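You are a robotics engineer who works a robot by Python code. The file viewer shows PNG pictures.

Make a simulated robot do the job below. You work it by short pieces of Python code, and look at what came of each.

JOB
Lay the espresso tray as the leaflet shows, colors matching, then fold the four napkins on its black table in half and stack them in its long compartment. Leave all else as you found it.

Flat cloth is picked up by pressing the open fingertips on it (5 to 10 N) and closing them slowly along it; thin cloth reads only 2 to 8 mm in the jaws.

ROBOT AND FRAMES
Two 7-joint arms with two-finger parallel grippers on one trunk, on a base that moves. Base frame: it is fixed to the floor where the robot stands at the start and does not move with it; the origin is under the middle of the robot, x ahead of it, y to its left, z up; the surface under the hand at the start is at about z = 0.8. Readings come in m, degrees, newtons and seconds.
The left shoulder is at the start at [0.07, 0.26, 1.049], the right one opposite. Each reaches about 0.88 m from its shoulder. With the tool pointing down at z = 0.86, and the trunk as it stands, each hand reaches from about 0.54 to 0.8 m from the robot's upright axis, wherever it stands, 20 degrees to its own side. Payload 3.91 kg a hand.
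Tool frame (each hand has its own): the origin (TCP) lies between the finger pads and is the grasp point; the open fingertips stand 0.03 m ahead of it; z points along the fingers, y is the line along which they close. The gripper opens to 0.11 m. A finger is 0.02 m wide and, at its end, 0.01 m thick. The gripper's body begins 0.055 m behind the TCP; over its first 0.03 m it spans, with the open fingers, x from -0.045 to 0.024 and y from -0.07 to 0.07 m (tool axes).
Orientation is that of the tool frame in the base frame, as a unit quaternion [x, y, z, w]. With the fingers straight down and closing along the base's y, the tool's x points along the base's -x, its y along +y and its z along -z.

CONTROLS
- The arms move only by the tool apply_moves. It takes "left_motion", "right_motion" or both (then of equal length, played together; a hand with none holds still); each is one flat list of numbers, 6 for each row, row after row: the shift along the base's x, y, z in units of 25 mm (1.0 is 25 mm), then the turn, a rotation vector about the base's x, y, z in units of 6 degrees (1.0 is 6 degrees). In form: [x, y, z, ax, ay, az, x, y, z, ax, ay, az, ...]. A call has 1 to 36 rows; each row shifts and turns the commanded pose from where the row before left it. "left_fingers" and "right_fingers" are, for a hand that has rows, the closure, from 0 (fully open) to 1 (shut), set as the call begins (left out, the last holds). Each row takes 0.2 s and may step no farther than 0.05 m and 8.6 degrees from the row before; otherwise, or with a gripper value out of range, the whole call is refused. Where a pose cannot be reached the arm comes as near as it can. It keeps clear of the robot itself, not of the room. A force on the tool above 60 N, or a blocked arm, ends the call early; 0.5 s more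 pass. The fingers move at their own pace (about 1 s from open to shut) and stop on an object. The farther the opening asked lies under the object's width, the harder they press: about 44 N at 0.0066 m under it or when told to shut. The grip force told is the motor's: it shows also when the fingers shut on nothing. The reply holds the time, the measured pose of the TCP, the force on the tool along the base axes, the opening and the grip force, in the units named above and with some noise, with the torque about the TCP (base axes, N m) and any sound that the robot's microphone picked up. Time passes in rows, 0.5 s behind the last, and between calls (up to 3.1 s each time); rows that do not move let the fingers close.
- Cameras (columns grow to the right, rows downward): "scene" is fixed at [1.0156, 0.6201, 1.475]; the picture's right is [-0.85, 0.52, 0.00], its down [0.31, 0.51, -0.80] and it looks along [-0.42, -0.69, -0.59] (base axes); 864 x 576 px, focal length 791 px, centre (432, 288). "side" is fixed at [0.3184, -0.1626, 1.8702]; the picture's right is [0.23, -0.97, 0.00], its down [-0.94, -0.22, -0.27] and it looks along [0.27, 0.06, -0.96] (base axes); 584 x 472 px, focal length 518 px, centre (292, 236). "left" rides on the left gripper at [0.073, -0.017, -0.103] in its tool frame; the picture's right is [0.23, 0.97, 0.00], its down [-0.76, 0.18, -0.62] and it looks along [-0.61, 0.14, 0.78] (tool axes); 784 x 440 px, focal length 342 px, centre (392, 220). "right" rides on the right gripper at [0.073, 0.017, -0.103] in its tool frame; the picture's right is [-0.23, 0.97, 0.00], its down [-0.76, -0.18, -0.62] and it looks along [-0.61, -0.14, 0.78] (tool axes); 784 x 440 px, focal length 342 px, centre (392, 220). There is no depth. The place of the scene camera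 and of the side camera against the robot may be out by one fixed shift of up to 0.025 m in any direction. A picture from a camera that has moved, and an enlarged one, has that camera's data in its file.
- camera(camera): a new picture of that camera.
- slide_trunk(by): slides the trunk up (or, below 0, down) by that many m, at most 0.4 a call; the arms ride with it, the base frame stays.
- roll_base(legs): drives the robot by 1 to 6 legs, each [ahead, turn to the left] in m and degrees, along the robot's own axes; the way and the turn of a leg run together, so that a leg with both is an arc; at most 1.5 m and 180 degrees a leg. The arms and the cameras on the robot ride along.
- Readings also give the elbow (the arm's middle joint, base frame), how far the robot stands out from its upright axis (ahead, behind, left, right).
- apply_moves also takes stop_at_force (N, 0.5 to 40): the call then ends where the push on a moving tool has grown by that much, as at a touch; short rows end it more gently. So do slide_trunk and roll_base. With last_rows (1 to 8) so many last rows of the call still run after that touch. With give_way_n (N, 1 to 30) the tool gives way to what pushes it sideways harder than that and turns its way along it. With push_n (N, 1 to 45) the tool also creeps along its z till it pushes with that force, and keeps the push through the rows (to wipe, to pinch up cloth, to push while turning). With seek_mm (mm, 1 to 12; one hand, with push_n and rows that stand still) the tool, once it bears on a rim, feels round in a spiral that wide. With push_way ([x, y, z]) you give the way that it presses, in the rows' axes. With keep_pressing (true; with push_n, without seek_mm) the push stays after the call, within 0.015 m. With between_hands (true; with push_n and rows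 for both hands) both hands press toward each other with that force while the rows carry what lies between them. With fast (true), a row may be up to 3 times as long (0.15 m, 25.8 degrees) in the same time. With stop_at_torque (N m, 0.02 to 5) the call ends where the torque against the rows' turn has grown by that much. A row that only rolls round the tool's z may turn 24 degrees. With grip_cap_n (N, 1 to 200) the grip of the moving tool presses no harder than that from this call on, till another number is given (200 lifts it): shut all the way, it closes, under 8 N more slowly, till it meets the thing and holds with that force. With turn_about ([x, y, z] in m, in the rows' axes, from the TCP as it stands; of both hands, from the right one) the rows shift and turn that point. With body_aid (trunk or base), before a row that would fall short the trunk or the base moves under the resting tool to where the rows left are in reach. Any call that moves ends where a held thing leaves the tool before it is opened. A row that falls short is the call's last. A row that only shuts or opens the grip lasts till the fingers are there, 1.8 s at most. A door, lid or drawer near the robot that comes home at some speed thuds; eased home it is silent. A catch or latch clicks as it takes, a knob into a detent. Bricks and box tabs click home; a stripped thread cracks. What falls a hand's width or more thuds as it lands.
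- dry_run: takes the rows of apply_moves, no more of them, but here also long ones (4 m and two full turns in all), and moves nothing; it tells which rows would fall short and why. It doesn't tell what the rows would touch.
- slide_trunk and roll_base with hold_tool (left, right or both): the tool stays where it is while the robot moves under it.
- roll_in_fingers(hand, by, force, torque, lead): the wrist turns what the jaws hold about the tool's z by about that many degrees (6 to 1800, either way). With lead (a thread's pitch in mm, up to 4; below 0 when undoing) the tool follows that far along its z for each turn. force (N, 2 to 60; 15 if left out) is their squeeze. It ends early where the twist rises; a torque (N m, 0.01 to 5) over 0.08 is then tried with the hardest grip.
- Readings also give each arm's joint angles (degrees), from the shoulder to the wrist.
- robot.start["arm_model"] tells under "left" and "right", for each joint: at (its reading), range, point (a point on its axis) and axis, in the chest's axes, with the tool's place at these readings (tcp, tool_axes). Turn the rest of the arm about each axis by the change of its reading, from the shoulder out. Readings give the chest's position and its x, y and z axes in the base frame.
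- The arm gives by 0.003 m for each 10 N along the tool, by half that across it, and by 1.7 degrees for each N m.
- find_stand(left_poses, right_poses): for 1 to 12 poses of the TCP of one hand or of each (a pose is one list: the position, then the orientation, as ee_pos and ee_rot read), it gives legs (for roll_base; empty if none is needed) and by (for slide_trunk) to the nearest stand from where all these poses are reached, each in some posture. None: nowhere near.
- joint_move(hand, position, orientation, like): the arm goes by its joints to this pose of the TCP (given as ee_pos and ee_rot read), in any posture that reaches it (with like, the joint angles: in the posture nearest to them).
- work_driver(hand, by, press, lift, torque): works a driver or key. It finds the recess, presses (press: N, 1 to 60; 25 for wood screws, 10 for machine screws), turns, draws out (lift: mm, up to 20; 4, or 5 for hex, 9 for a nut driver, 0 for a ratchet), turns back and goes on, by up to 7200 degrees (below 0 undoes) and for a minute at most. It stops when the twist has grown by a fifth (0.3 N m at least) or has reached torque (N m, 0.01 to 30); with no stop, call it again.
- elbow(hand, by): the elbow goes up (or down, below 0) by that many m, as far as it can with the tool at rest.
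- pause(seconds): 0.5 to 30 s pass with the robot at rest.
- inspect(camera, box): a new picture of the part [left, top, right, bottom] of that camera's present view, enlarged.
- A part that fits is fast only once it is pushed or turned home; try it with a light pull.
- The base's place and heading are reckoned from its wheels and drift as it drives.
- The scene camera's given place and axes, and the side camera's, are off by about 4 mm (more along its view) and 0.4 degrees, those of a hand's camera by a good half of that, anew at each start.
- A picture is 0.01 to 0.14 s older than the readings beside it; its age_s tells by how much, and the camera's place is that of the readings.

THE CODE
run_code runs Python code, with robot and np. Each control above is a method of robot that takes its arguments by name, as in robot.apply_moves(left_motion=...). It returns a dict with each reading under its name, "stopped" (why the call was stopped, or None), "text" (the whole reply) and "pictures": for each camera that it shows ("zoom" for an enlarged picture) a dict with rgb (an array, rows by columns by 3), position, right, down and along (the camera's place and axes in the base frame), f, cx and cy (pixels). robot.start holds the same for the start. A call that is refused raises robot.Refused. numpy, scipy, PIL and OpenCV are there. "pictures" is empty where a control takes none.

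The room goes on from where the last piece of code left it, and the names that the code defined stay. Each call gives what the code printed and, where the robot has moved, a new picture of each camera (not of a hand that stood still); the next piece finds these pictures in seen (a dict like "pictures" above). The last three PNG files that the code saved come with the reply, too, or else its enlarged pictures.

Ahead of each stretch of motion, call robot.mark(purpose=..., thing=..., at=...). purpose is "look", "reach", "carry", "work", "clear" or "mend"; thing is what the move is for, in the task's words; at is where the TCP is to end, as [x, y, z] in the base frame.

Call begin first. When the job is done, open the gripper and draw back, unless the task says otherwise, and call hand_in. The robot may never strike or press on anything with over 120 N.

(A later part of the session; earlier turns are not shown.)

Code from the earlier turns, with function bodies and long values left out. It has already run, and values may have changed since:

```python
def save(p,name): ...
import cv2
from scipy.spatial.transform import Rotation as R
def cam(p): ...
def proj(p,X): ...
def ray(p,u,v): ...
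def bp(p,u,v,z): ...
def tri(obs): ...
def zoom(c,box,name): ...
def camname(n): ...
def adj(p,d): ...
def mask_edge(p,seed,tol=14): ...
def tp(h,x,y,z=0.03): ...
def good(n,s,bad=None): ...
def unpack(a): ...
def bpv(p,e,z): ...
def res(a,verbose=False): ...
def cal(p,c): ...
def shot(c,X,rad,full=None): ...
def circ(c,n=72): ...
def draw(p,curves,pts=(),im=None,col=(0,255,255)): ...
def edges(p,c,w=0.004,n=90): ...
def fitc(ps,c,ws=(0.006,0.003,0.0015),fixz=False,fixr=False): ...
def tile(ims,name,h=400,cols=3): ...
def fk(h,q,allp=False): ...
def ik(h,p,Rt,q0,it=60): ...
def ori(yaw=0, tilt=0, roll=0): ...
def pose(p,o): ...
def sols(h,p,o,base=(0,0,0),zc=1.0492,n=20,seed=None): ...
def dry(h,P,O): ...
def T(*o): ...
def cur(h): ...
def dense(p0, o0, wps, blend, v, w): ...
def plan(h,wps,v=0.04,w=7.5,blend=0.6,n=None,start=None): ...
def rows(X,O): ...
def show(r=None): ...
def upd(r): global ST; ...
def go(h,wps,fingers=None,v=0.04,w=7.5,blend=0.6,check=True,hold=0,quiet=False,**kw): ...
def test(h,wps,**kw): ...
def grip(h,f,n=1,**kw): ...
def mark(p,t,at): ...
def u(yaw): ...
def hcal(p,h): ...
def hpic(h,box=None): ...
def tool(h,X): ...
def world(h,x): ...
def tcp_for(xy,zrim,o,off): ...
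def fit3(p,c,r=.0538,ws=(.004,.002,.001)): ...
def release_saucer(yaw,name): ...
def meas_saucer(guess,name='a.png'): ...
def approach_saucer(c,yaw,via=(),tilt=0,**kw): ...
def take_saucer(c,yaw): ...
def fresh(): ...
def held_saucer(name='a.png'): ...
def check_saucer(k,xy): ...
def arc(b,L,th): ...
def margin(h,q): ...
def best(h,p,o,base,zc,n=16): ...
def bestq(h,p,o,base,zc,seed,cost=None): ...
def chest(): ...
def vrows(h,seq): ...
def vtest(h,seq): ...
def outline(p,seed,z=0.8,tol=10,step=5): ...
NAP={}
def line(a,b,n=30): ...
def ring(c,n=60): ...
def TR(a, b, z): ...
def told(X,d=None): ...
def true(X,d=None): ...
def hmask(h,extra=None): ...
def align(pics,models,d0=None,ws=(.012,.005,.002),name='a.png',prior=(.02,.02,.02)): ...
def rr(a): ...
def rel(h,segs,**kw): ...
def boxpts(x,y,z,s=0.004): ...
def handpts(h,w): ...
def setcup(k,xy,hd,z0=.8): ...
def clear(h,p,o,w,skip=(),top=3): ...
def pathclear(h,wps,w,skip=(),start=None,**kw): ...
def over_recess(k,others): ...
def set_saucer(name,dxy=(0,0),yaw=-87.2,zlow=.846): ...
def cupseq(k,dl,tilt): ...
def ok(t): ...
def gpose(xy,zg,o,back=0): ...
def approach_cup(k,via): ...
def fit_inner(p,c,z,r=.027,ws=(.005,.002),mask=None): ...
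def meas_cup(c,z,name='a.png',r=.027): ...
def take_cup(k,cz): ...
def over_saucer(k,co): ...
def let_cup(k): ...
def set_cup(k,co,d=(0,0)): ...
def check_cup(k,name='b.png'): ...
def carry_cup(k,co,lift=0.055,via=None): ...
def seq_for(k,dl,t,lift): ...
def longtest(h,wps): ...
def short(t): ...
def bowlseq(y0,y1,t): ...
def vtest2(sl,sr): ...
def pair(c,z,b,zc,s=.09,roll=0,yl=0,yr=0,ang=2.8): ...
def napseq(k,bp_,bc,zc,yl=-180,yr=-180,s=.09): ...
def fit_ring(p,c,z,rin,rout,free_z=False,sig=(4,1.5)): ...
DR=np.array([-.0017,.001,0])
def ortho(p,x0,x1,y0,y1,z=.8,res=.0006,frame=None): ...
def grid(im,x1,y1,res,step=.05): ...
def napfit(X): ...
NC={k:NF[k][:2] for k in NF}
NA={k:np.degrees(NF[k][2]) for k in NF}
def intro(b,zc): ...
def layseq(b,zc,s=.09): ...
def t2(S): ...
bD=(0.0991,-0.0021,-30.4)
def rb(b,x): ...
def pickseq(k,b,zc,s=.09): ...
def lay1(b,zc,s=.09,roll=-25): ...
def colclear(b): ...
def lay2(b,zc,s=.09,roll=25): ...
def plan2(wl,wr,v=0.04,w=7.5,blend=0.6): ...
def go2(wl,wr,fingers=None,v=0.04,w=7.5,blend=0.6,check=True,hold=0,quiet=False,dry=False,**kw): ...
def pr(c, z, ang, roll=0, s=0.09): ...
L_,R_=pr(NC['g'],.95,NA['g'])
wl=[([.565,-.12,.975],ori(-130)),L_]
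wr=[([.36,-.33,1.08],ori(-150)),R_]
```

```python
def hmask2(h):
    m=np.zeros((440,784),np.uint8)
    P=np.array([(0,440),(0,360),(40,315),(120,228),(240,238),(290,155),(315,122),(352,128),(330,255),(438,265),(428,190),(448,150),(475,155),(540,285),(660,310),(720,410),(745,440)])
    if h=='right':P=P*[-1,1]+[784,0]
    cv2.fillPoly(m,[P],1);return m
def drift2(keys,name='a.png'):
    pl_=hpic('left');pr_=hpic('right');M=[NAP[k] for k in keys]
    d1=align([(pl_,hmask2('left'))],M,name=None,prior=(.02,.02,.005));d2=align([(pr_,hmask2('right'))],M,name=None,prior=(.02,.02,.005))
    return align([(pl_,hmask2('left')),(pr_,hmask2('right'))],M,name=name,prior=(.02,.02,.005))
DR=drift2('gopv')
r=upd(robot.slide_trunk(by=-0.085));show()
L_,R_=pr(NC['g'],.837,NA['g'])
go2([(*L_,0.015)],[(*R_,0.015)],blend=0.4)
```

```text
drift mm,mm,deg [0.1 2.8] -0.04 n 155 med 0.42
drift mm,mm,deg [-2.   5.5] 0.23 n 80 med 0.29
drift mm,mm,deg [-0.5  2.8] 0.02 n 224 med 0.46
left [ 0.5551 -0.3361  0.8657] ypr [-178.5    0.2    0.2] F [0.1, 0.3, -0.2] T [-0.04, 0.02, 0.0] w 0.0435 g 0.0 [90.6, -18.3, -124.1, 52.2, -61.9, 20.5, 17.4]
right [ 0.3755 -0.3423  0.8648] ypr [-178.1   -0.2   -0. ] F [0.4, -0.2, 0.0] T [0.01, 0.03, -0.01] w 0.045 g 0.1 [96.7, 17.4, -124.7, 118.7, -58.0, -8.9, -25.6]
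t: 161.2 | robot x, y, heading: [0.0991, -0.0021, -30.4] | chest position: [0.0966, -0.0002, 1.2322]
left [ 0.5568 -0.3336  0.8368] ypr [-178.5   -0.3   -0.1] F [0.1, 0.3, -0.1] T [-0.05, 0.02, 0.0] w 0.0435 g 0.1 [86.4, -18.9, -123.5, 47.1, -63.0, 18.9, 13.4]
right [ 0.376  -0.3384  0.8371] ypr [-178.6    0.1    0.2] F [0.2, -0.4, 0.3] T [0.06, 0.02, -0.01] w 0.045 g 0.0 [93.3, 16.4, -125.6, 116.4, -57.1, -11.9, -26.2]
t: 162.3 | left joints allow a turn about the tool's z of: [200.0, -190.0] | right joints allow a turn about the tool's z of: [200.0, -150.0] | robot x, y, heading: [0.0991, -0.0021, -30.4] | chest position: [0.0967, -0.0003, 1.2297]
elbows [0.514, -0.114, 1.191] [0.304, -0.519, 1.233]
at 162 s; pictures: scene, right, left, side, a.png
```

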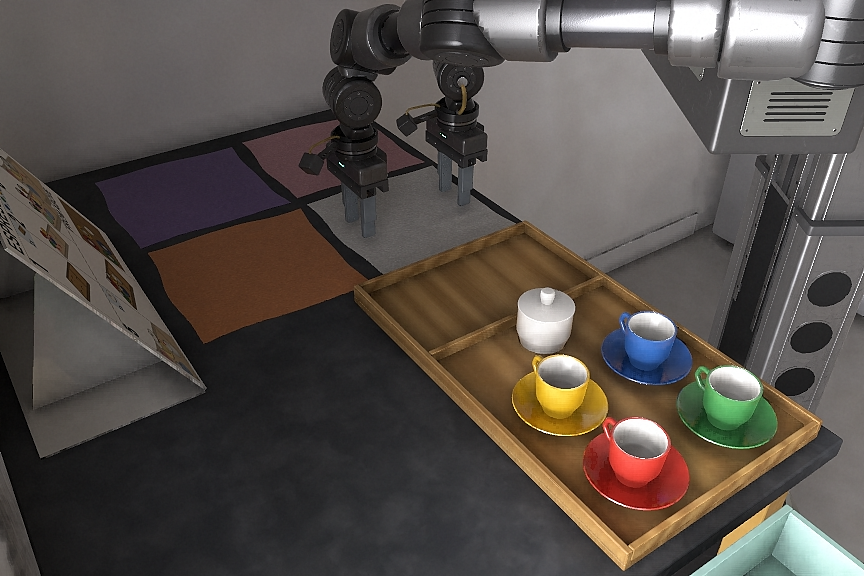

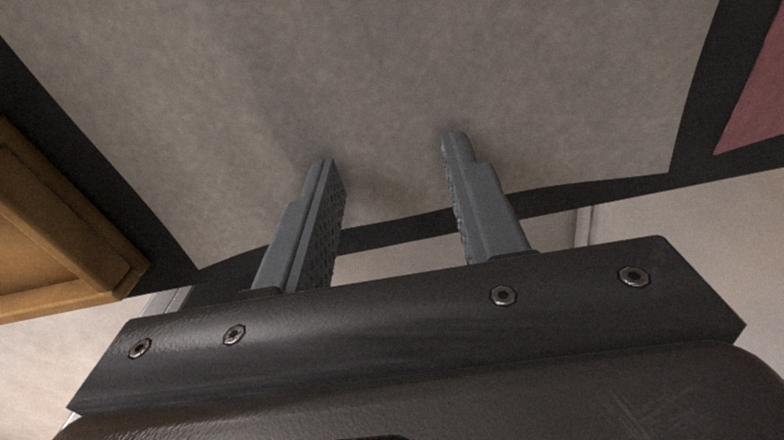

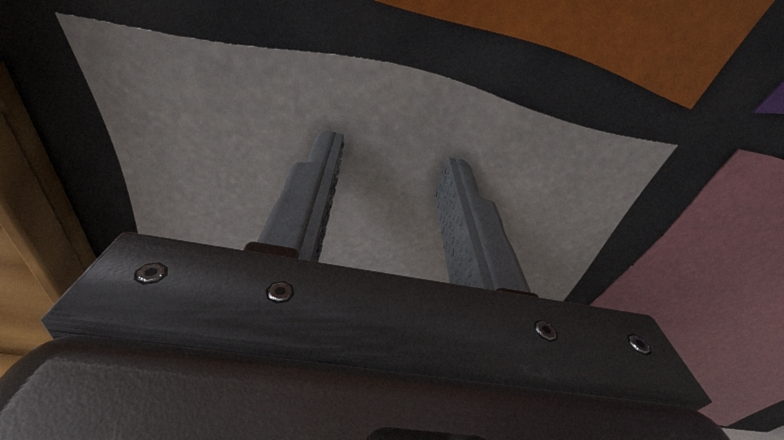

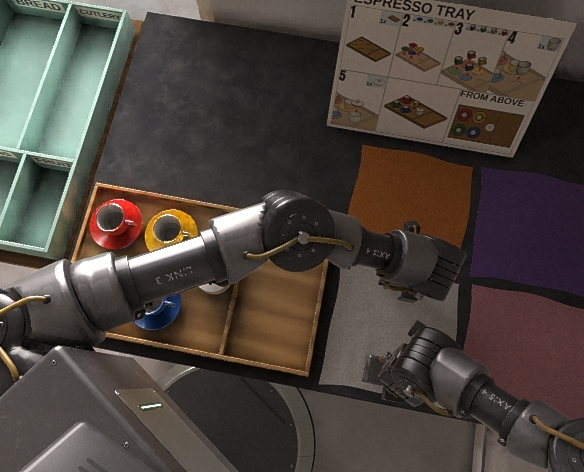

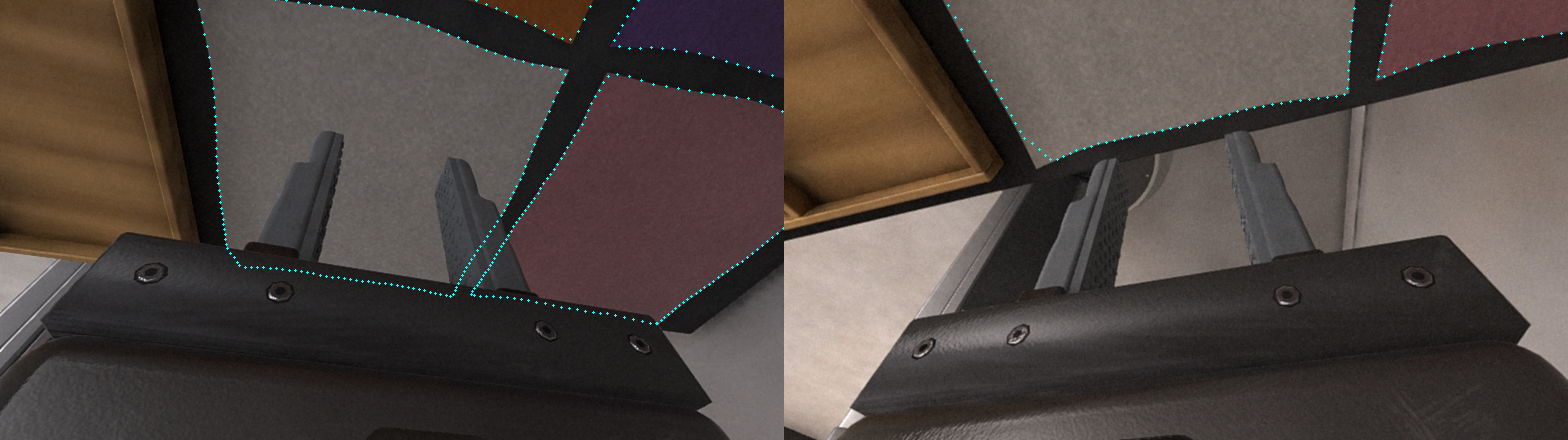

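```python
def still2(n,fingers=None,**kw):
    a=dict(left_motion=[0.0]*6*n,right_motion=[0.0]*6*n)
    if fingers is not None:a['left_fingers']=a['right_fingers']=fingers
    r=upd(robot.apply_moves(**a,**kw));show();return r
mark('work','grey napkin',cur('left')[0]-[0,0,.007])
r=still2(6,push_n=7)
print(r['left_mean force'],r['right_mean force'])
```

```text
left [ 0.5572 -0.334   0.8309] ypr [-178.5   -0.1   -0. ] F [-1.2, 2.1, 9.5] T [0.02, 0.0, -0.01] w 0.0435 g 0.1 [85.5, -19.4, -124.2, 45.6, -62.5, 19.1, 12.9]
right [ 0.3766 -0.3388  0.8311] ypr [-178.6    0.2    0.1] F [0.2, -1.9, 7.2] T [0.06, 0.01, -0.02] w 0.0447 g 0.2 [92.4, 16.5, -125.8, 115.4, -56.7, -12.2, -27.3]
t: 163.7 | left joints allow a turn about the tool's z of: [200.0, -190.0] | right joints allow a turn about the tool's z of: [200.0, -150.0] | robot x, y, heading: [0.0991, -0.0021, -30.4] | chest position: [0.0959, 0.0004, 1.2299]
[-0.17, 0.7, 3.54] [-0.07, -0.79, 3.51]
at 164 s; pictures: scene, right, left, side
```

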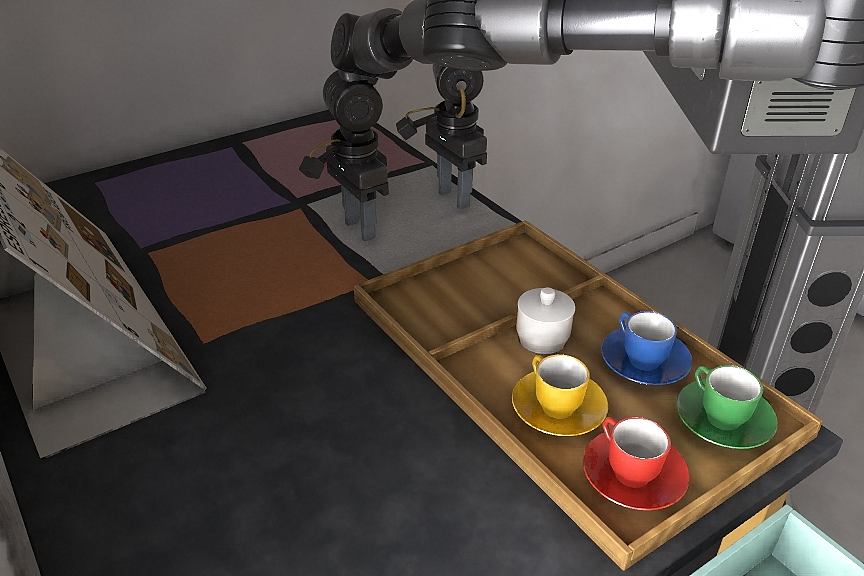

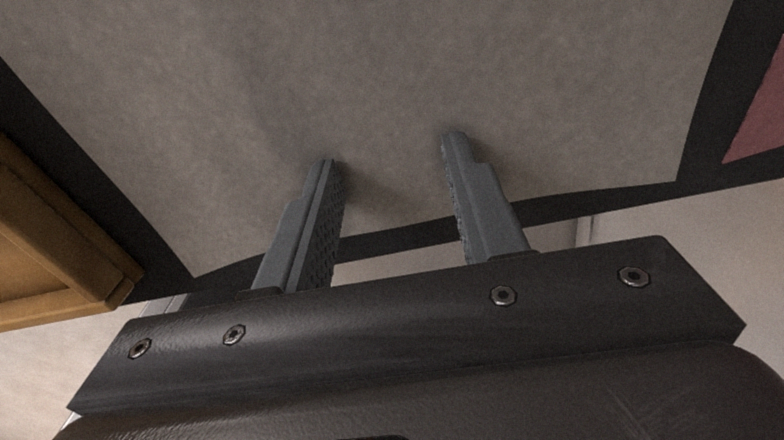

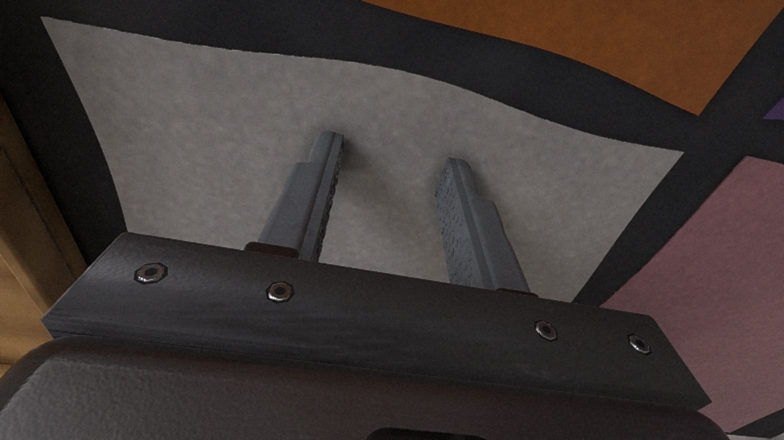

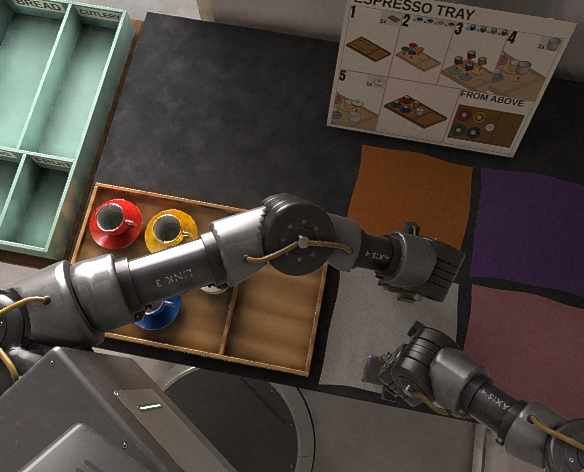

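```python
r=still2(7,fingers=1.0,push_n=7,grip_cap_n=22)
def nz(box=[290,140,560,300],name='a.png'):
    p=robot.inspect(camera='scene',box=box)['pictures']['zoom'];save(p,name);return cal(p,'scene')
nz()
```

```text
left [ 0.5572 -0.3336  0.8309] ypr [-178.6    0.     0. ] F [-0.1, 0.4, 6.4] T [0.02, -0.02, 0.02] w 0.002 g 22.0 [85.5, -19.3, -124.0, 46.0, -62.6, 18.6, 12.9]
right [ 0.3765 -0.3381  0.8311] ypr [-178.5    0.2   -0.2] F [1.0, 0.8, 7.2] T [-0.06, 0.07, -0.05] w 0.002 g 22.7 [92.4, 16.7, -125.6, 115.4, -56.6, -12.2, -27.6]
t: 167.5 | left joints allow a turn about the tool's z of: [200.0, -190.0] | right joints allow a turn about the tool's z of: [200.0, -150.0] | robot x, y, heading: [0.0991, -0.0021, -30.4] | chest position: [0.0961, 0.0005, 1.2297]
at 168 s; pictures: scene, right, left, side, a.png
```

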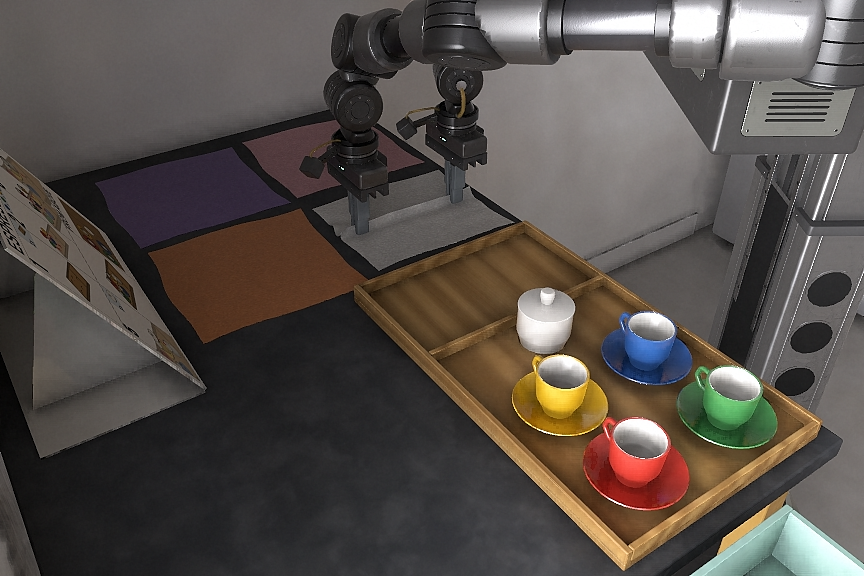

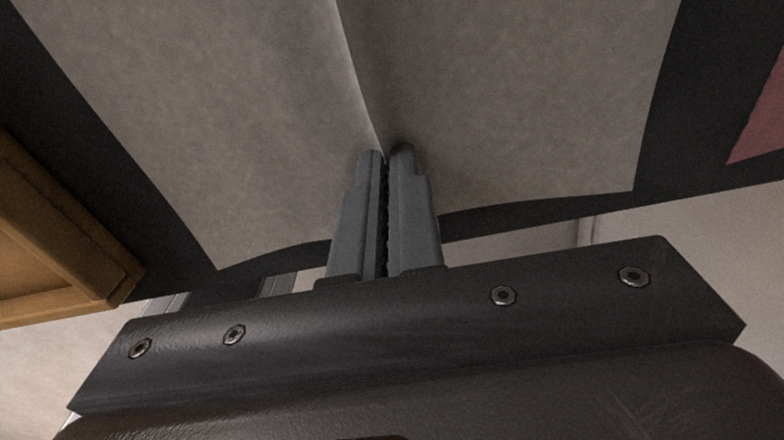

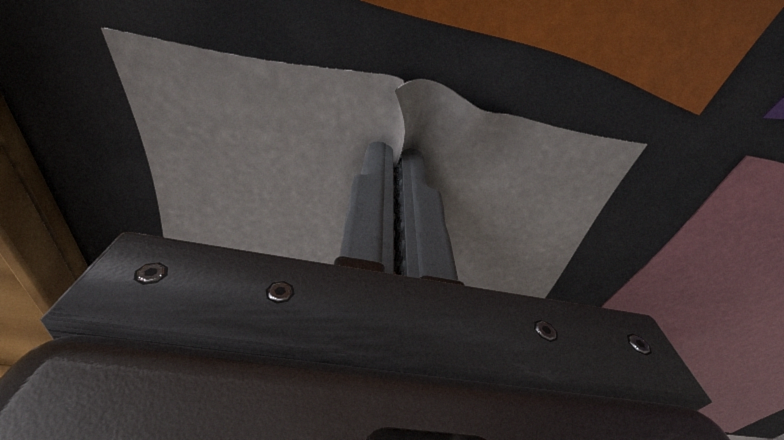

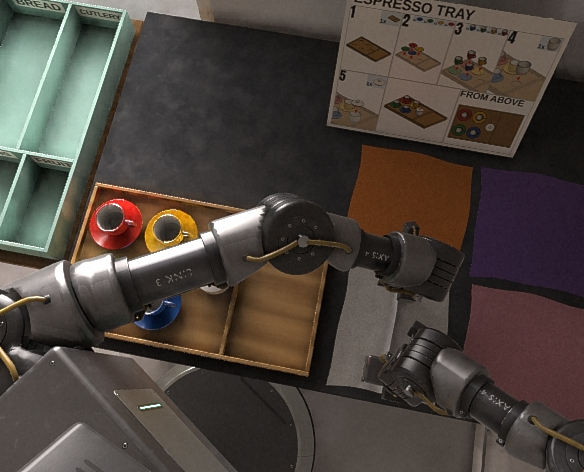

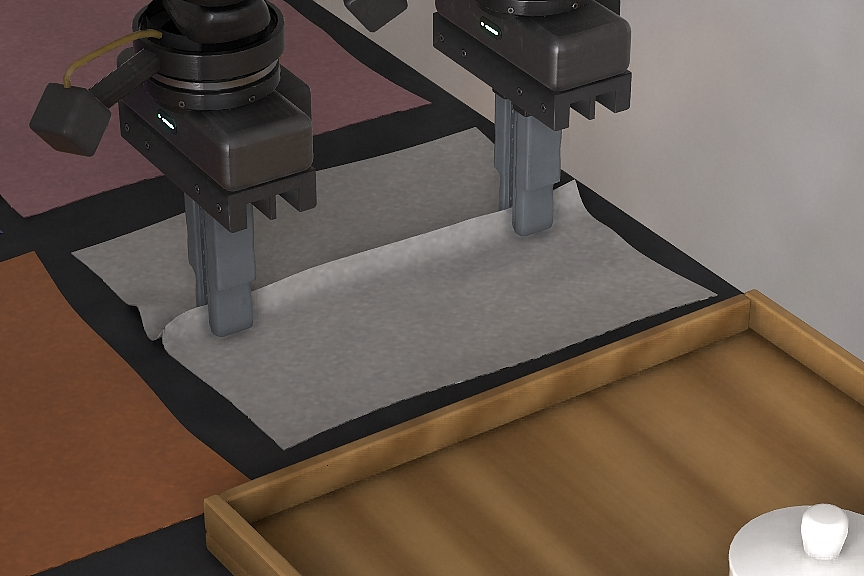

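```python
pl_=hpic('left');pr_=hpic('right')
for p,pts_ in((pl_,[(103,28),(647,144)]),(pr_,[(217,270),(633,191)])):
    print([true(bp(p,a,b,.8005))[:2] for a,b in pts_])
print(true(cur('left')[0]),true(cur('right')[0]))
L_,R_=pr(NC['g'],.985,NA['g'])
mark('work','grey napkin',L_[0])
go2([(*L_,0.018)],[(*R_,0.018)])
nz([270,60,560,300])
```

```text
[array([ 0.5849, -0.2274]), array([ 0.5946, -0.4372])]
[array([ 0.3325, -0.2298]), array([ 0.3428, -0.4476])]
[ 0.5575 -0.3364  0.8309] [ 0.3768 -0.3408  0.8311]
left [ 0.5563 -0.335   0.9815] ypr [-178.6   -0.1   -0.1] F [-0.1, -0.3, -0.2] T [0.03, -0.01, 0.0] w 0.002 g 22.4 [101.9, -15.1, -112.8, 58.0, -73.7, 23.4, 15.8]
right [ 0.3768 -0.3403  0.982 ] ypr [-178.5   -0.1    0.2] F [0.2, 0.3, -0.4] T [-0.07, 0.0, -0.02] w 0.002 g 22.5 [111.6, 20.0, -116.4, 127.1, -63.4, 5.4, -18.3]
t: 170.2 | left joints allow a turn about the tool's z of: [220.0, -160.0] | right joints allow a turn about the tool's z of: [190.0, -150.0] | robot x, y, heading: [0.0991, -0.0021, -30.4] | chest position: [0.0973, -0.0007, 1.2289]
elbows [0.529, -0.098, 1.291] [0.271, -0.523, 1.351]
at 171 s; pictures: scene, right, left, side, a.png
```

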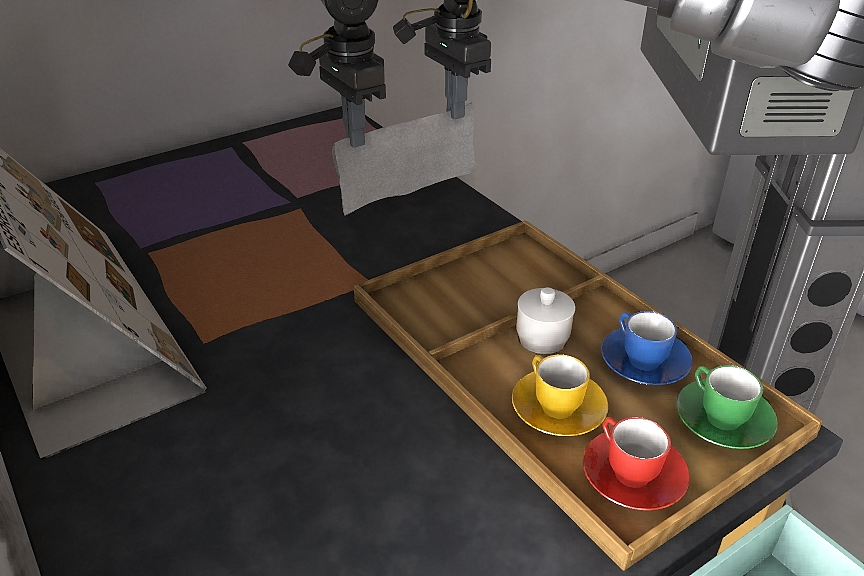

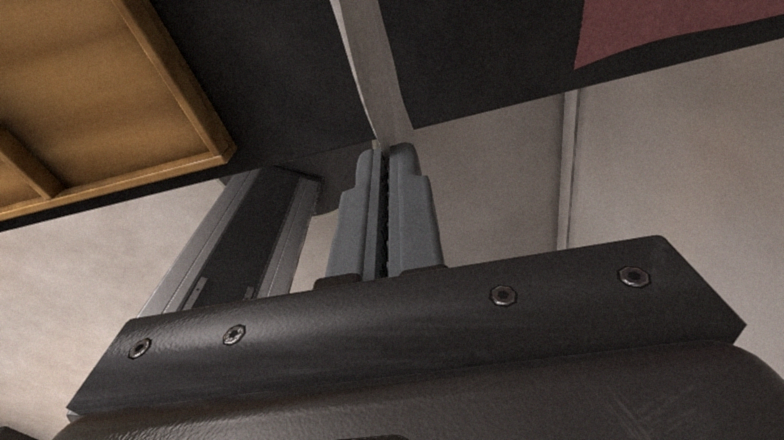

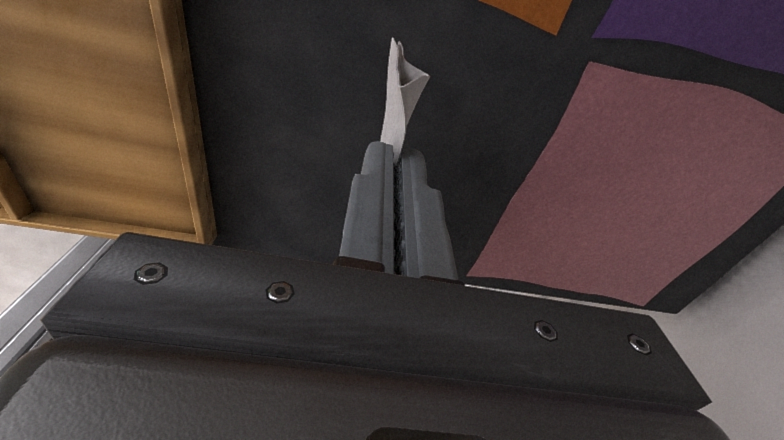

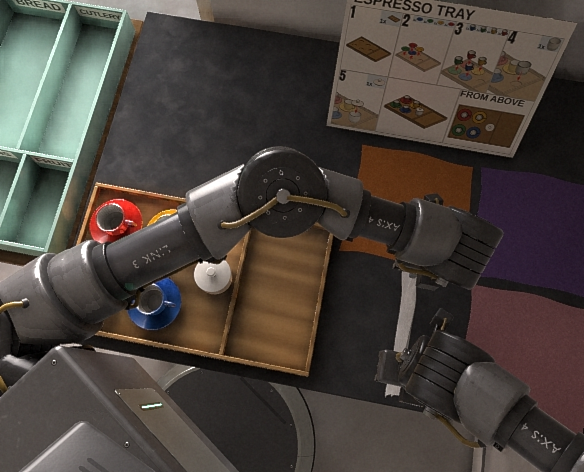

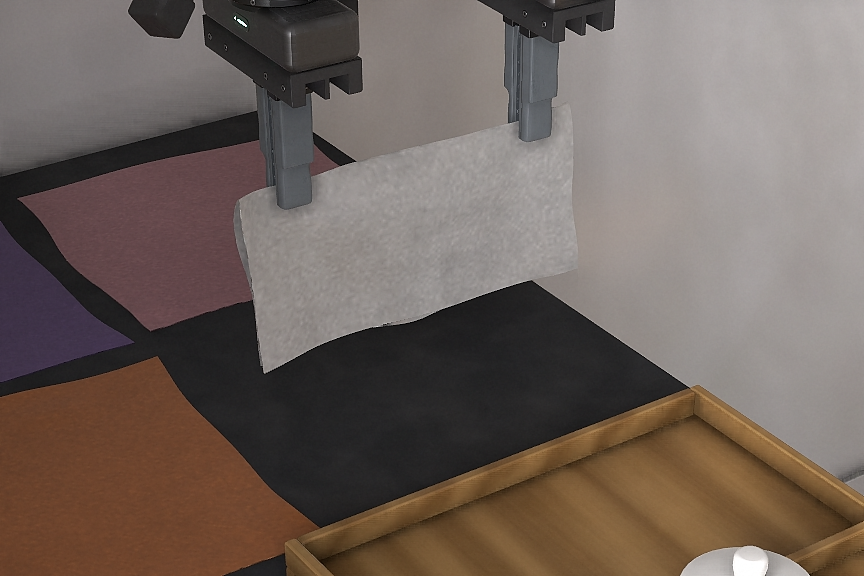

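```python
p=nz([270,60,560,300],'b.png')
def on_plane(p,uu,vv,A,B):
    n=np.cross(np.array(B)-A,[0,0,1]);d=ray(p,uu,vv);return p['position']+d*((np.array(A)-p['position'])@n)/(d@n)
A_,B_=true(cur('left')[0]),true(cur('right')[0])
print([on_plane(p,a,b,A_,B_) for a,b in[(264,373),(400,323),(577,268),(238,200),(570,103)]],'tips z',A_[2]-.03)
def fp(b,z,roll,a=0,s=.09):
    # both TCP poses for a fingertip line at tray coordinate b and height z
    L_,R_=pr(TR(a,b,0)[:2],z,2.77,roll,s)
    return (L_[0]-L_[1].apply([0,0,.03]),L_[1]),(R_[0]-R_[1].apply([0,0,.03]),R_[1])
def two(seq,**kw):
    wl=[];wr=[]
    for x in seq:
        l,r_=fp(*x[:3],**kw);wl.append(l+tuple(x[3:]));wr.append(r_+tuple(x[3:]))
    return wl,wr
DR=np.array([-.001,.002,0])
wl,wr=two([(-.2,.952,18,.03),(-.107,.945,25,.02),(-.107,.926,25,.012)])
lay=[(-.112,.908,25,.008),(-.165,.868,25,.012),(-.205,.829,25,.01),(-.213,.821,25,.006)]
l2,r2=two(lay)
go2(wl+l2,wr+r2,dry=True,v=.03)
print(pathclear('left',wl+l2,.004),pathclear('right',wr+r2,.004))
mark('carry','grey napkin',l2[-1][0])
go2(wl,wr,v=.03,blend=0.8)
nz([330,90,640,370])
```

```text
[array([ 0.5823, -0.337 ,  0.8361]), array([ 0.4793, -0.34  ,  0.841 ]), array([ 0.3337, -0.3443,  0.8399]), array([ 0.5912, -0.3368,  0.9607]), array([ 0.3448, -0.3439,  0.9653])] tips z 0.9515
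30 rows; every row is in reach
[('wR', 16.8), ('wF', 47.0), ('wD', 75.1), ('bowl', 76.0)] [('wR', 16.8), ('wN', 47.0), ('wD', 75.1), ('bowl', 76.2)]
left [ 0.5766 -0.0372  0.9535] ypr [-176.9   -0.1  -24.7] F [0.1, 0.5, -0.6] T [-0.05, 0.01, 0.01] w 0.002 g 22.6 [110.6, 9.4, -130.3, 109.6, -69.9, 22.8, 33.5]
right [ 0.3974 -0.0455  0.9534] ypr [-177.4    0.2  -25.1] F [0.6, 0.5, 0.1] T [-0.1, 0.06, 0.03] w 0.002 g 22.3 [95.9, -6.8, -104.2, 116.9, -48.9, -1.3, -1.0]
t: 174.7 | left joints allow a turn about the tool's z of: [210.0, -140.0] | right joints allow a turn about the tool's z of: [170.0, -170.0] | robot x, y, heading: [0.0991, -0.0021, -30.4] | chest position: [0.0969, -0.0002, 1.2297]
elbows [0.619, 0.04, 1.343] [0.384, -0.383, 1.26]
at 175 s; pictures: scene, right, left, side, b.png, a.png
```

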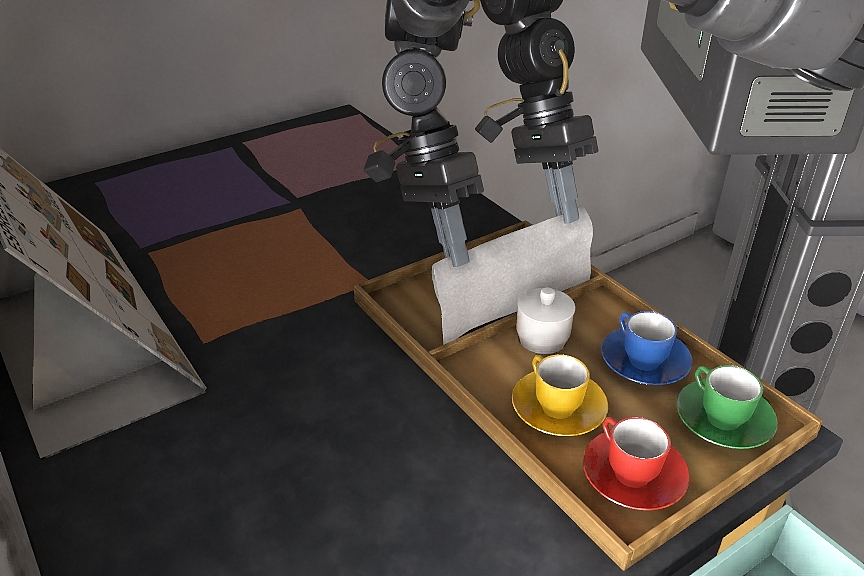

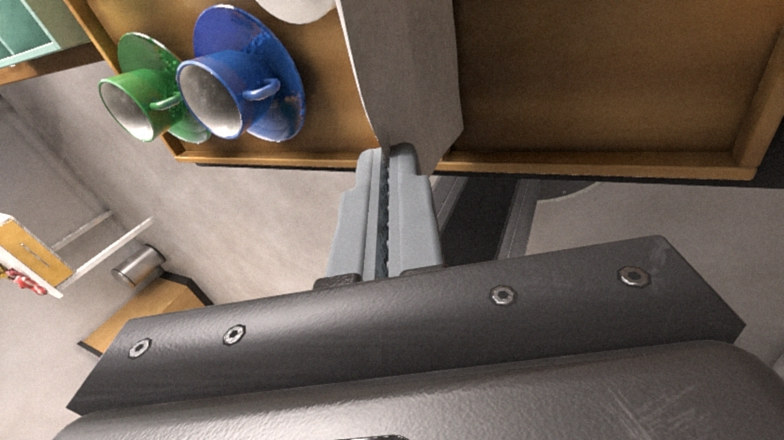

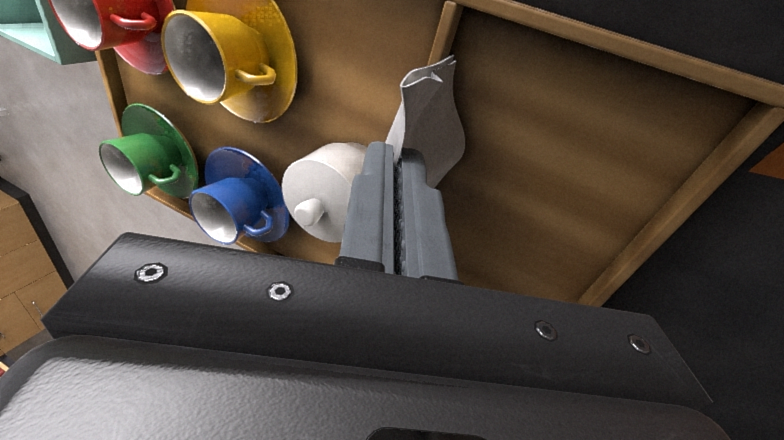

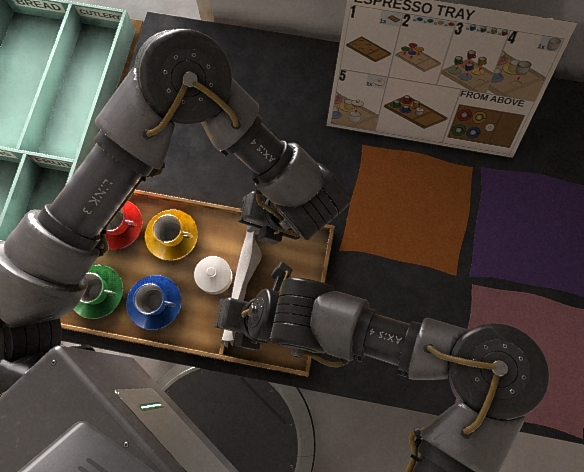

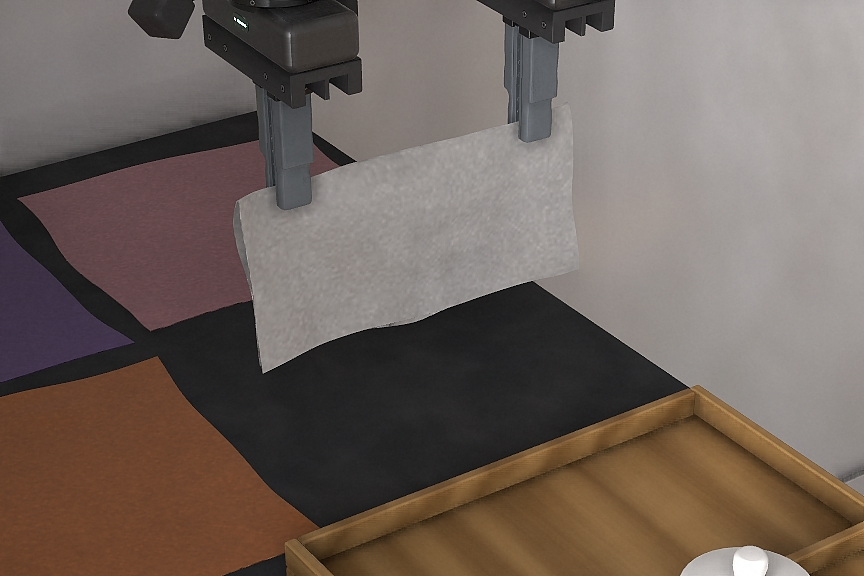

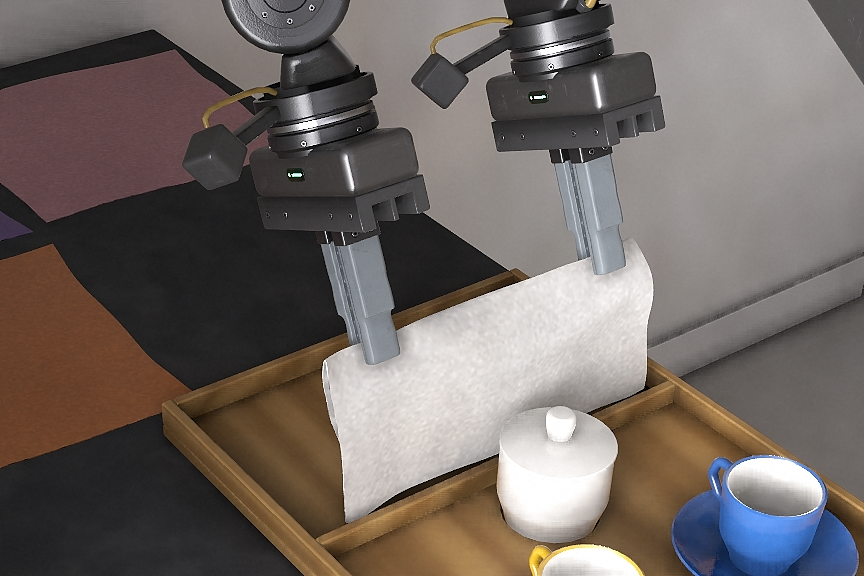

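```python
lay=[(-.122,.915,25,.008),(-.170,.877,25,.012),(-.205,.836,25,.011),(-.218,.821,25,.007)]
l2,r2=two(lay)
print([clear(h,*x[-1][:2],.018,top=1) for h,x in(('left',l2),('right',r2))])
go2(l2,r2,blend=0.6)
nz([330,130,640,370])
```

```text
[[(np.float64(9.8), 'wR')], [(np.float64(9.8), 'wR')]]
left [ 0.5827 -0.1484  0.8483] ypr [-177.3    0.   -25.1] F [0.1, 0.2, 0.1] T [-0.04, 0.03, 0.02] w 0.002 g 22.6 [93.5, -8.5, -134.2, 73.7, -71.4, 25.6, 21.1]
right [ 0.4022 -0.1572  0.8485] ypr [-177.3   -0.1  -24.7] F [0.6, 0.5, -0.1] T [-0.07, 0.02, 0.01] w 0.002 g 22.5 [85.4, 7.7, -116.3, 111.7, -43.3, -4.2, -24.6]
t: 179.1 | left joints allow a turn about the tool's z of: [200.0, -150.0] | right joints allow a turn about the tool's z of: [200.0, -150.0] | robot x, y, heading: [0.0991, -0.0021, -30.4] | chest position: [0.0971, -0.0001, 1.2325]
elbows [0.57, -0.066, 1.233] [0.339, -0.47, 1.188]
at 179 s; pictures: scene, right, left, side, a.png
```

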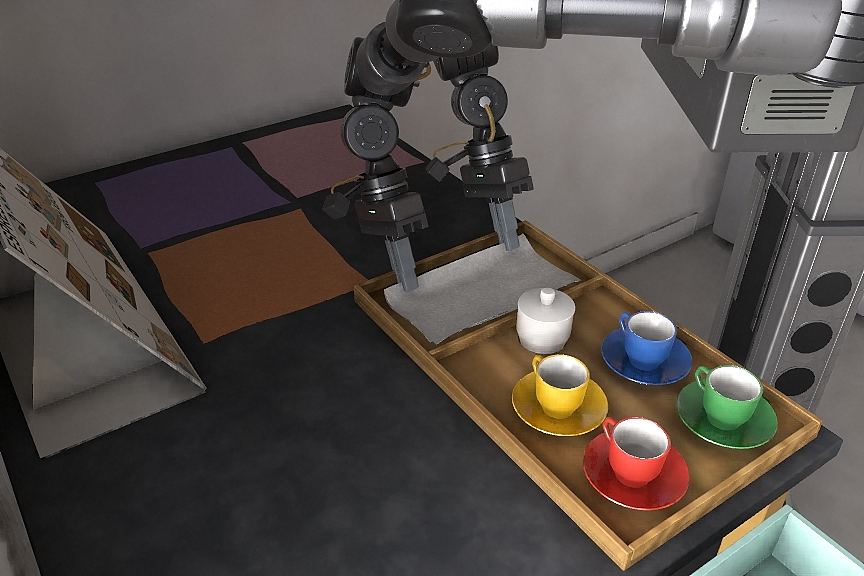

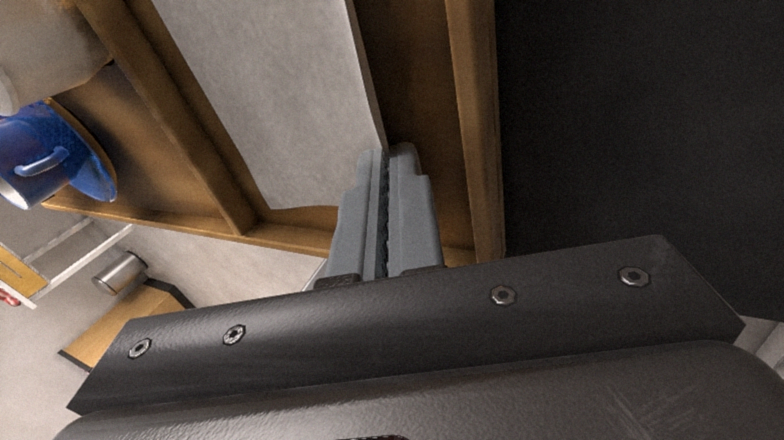

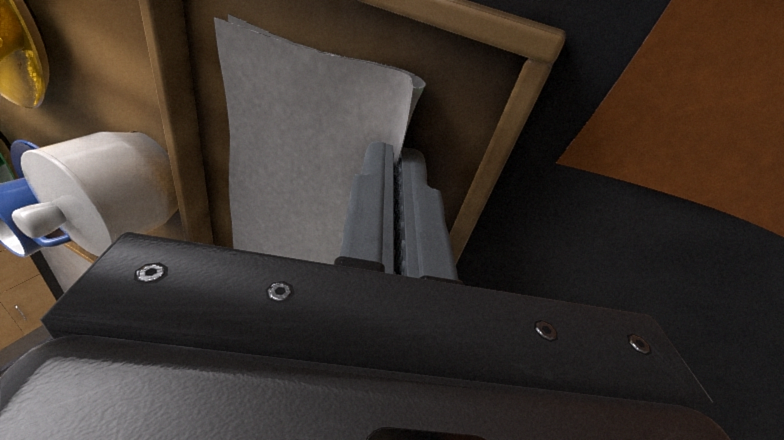

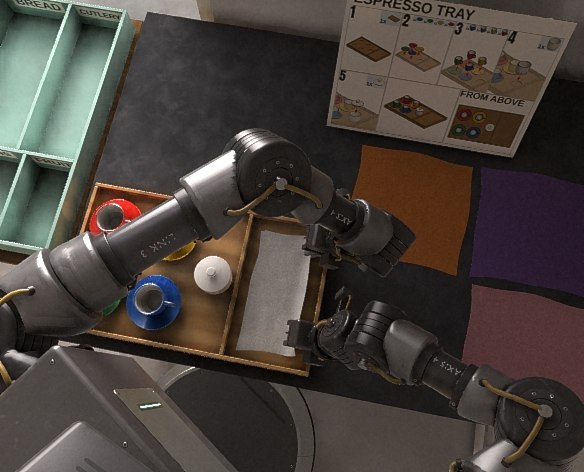

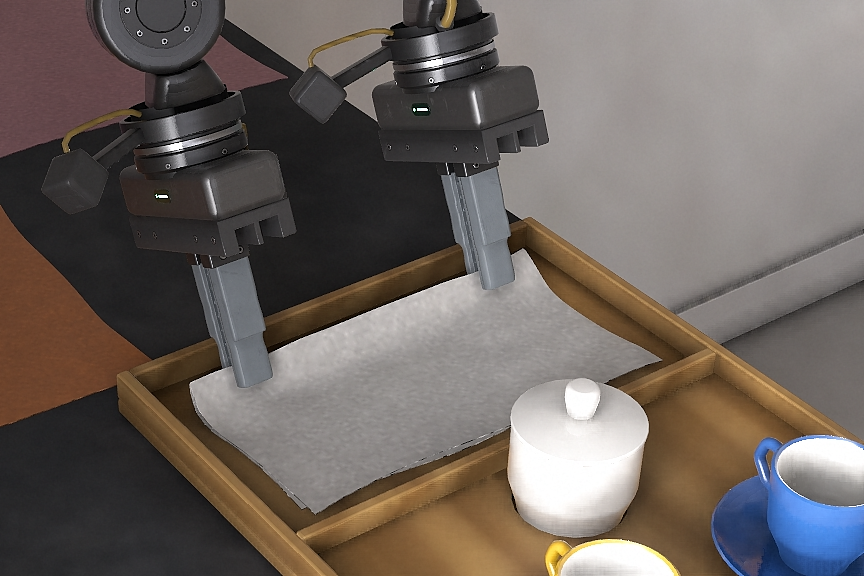

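```python
def let_napkin(name,b,z):
    wl,wr=two([(b-.012,z+.026,25,.012),(b-.04,z+.09,15,.03)])
    mark('clear',name,wl[-1][0])
    still2(1,fingers=0.84)
    print(pathclear('left',wl,.018))
    go2(wl,wr,blend=0.5)
def comp_view(name='a.png',z=.81):
    ps=cal(robot.inspect(camera='scene',box=[340,205,620,375])['pictures']['zoom'],'scene')
    pd=cal(robot.inspect(camera='side',box=[200,200,350,385])['pictures']['zoom'],'side')
    fr=lambda X:np.c_[np.array([.4825,.0755])+R.from_euler('z',2.77,degrees=True).apply(X*[1,1,0])[:,:2],X[:,2]]
    o=[grid(cv2.convertScaleAbs(ortho(p,-.165,.165,-.275,-.07,z=z,res=.0005,frame=fr),alpha=1.3),.165,-.07,.0005) for p in(ps,pd)]
    tile([ps['rgb']]+o,name,h=660)
let_napkin('grey napkin',-.218,.821)
comp_view()
```

```text
left [ 0.5827 -0.149   0.8481] ypr [-177.4    0.1  -25.2] F [0.3, 0.2, 0.2] T [-0.04, 0.02, 0.01] w 0.018 g 0.3 [93.5, -8.5, -134.2, 73.6, -71.4, 25.7, 21.0]
right [ 0.4021 -0.1575  0.8482] ypr [-177.3   -0.1  -24.7] F [0.3, 0.5, -0.1] T [-0.06, 0.02, 0.01] w 0.018 g 0.1 [85.4, 7.7, -116.3, 111.7, -43.3, -4.2, -24.6]
t: 179.9 | left joints allow a turn about the tool's z of: [200.0, -150.0] | right joints allow a turn about the tool's z of: [200.0, -150.0] | robot x, y, heading: [0.0991, -0.0021, -30.4] | chest position: [0.0971, -0.0005, 1.2323]
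[('wR', 9.3), ('wF', 46.7), ('wD', 109.2)]
left [ 0.584  -0.1838  0.9403] ypr [-177.    -0.1  -15.2] F [0.2, 0.5, -0.2] T [-0.07, 0.03, 0.0] w 0.018 g 0.0 [104.0, -2.8, -124.1, 83.1, -71.3, 25.0, 24.9]
right [ 0.4048 -0.1919  0.9409] ypr [-177.1    0.   -15.1] F [0.2, 0.3, -0.3] T [-0.04, 0.01, 0.0] w 0.018 g 0.0 [100.6, 7.3, -112.1, 120.2, -52.1, 2.2, -12.4]
t: 181.8 | left joints allow a turn about the tool's z of: [210.0, -150.0] | right joints allow a turn about the tool's z of: [180.0, -160.0] | robot x, y, heading: [0.0991, -0.0021, -30.4] | chest position: [0.0972, -0.0003, 1.2325]
elbows [0.586, -0.036, 1.307] [0.339, -0.466, 1.291]
at 182 s; pictures: scene, right, left, side, a.png
```

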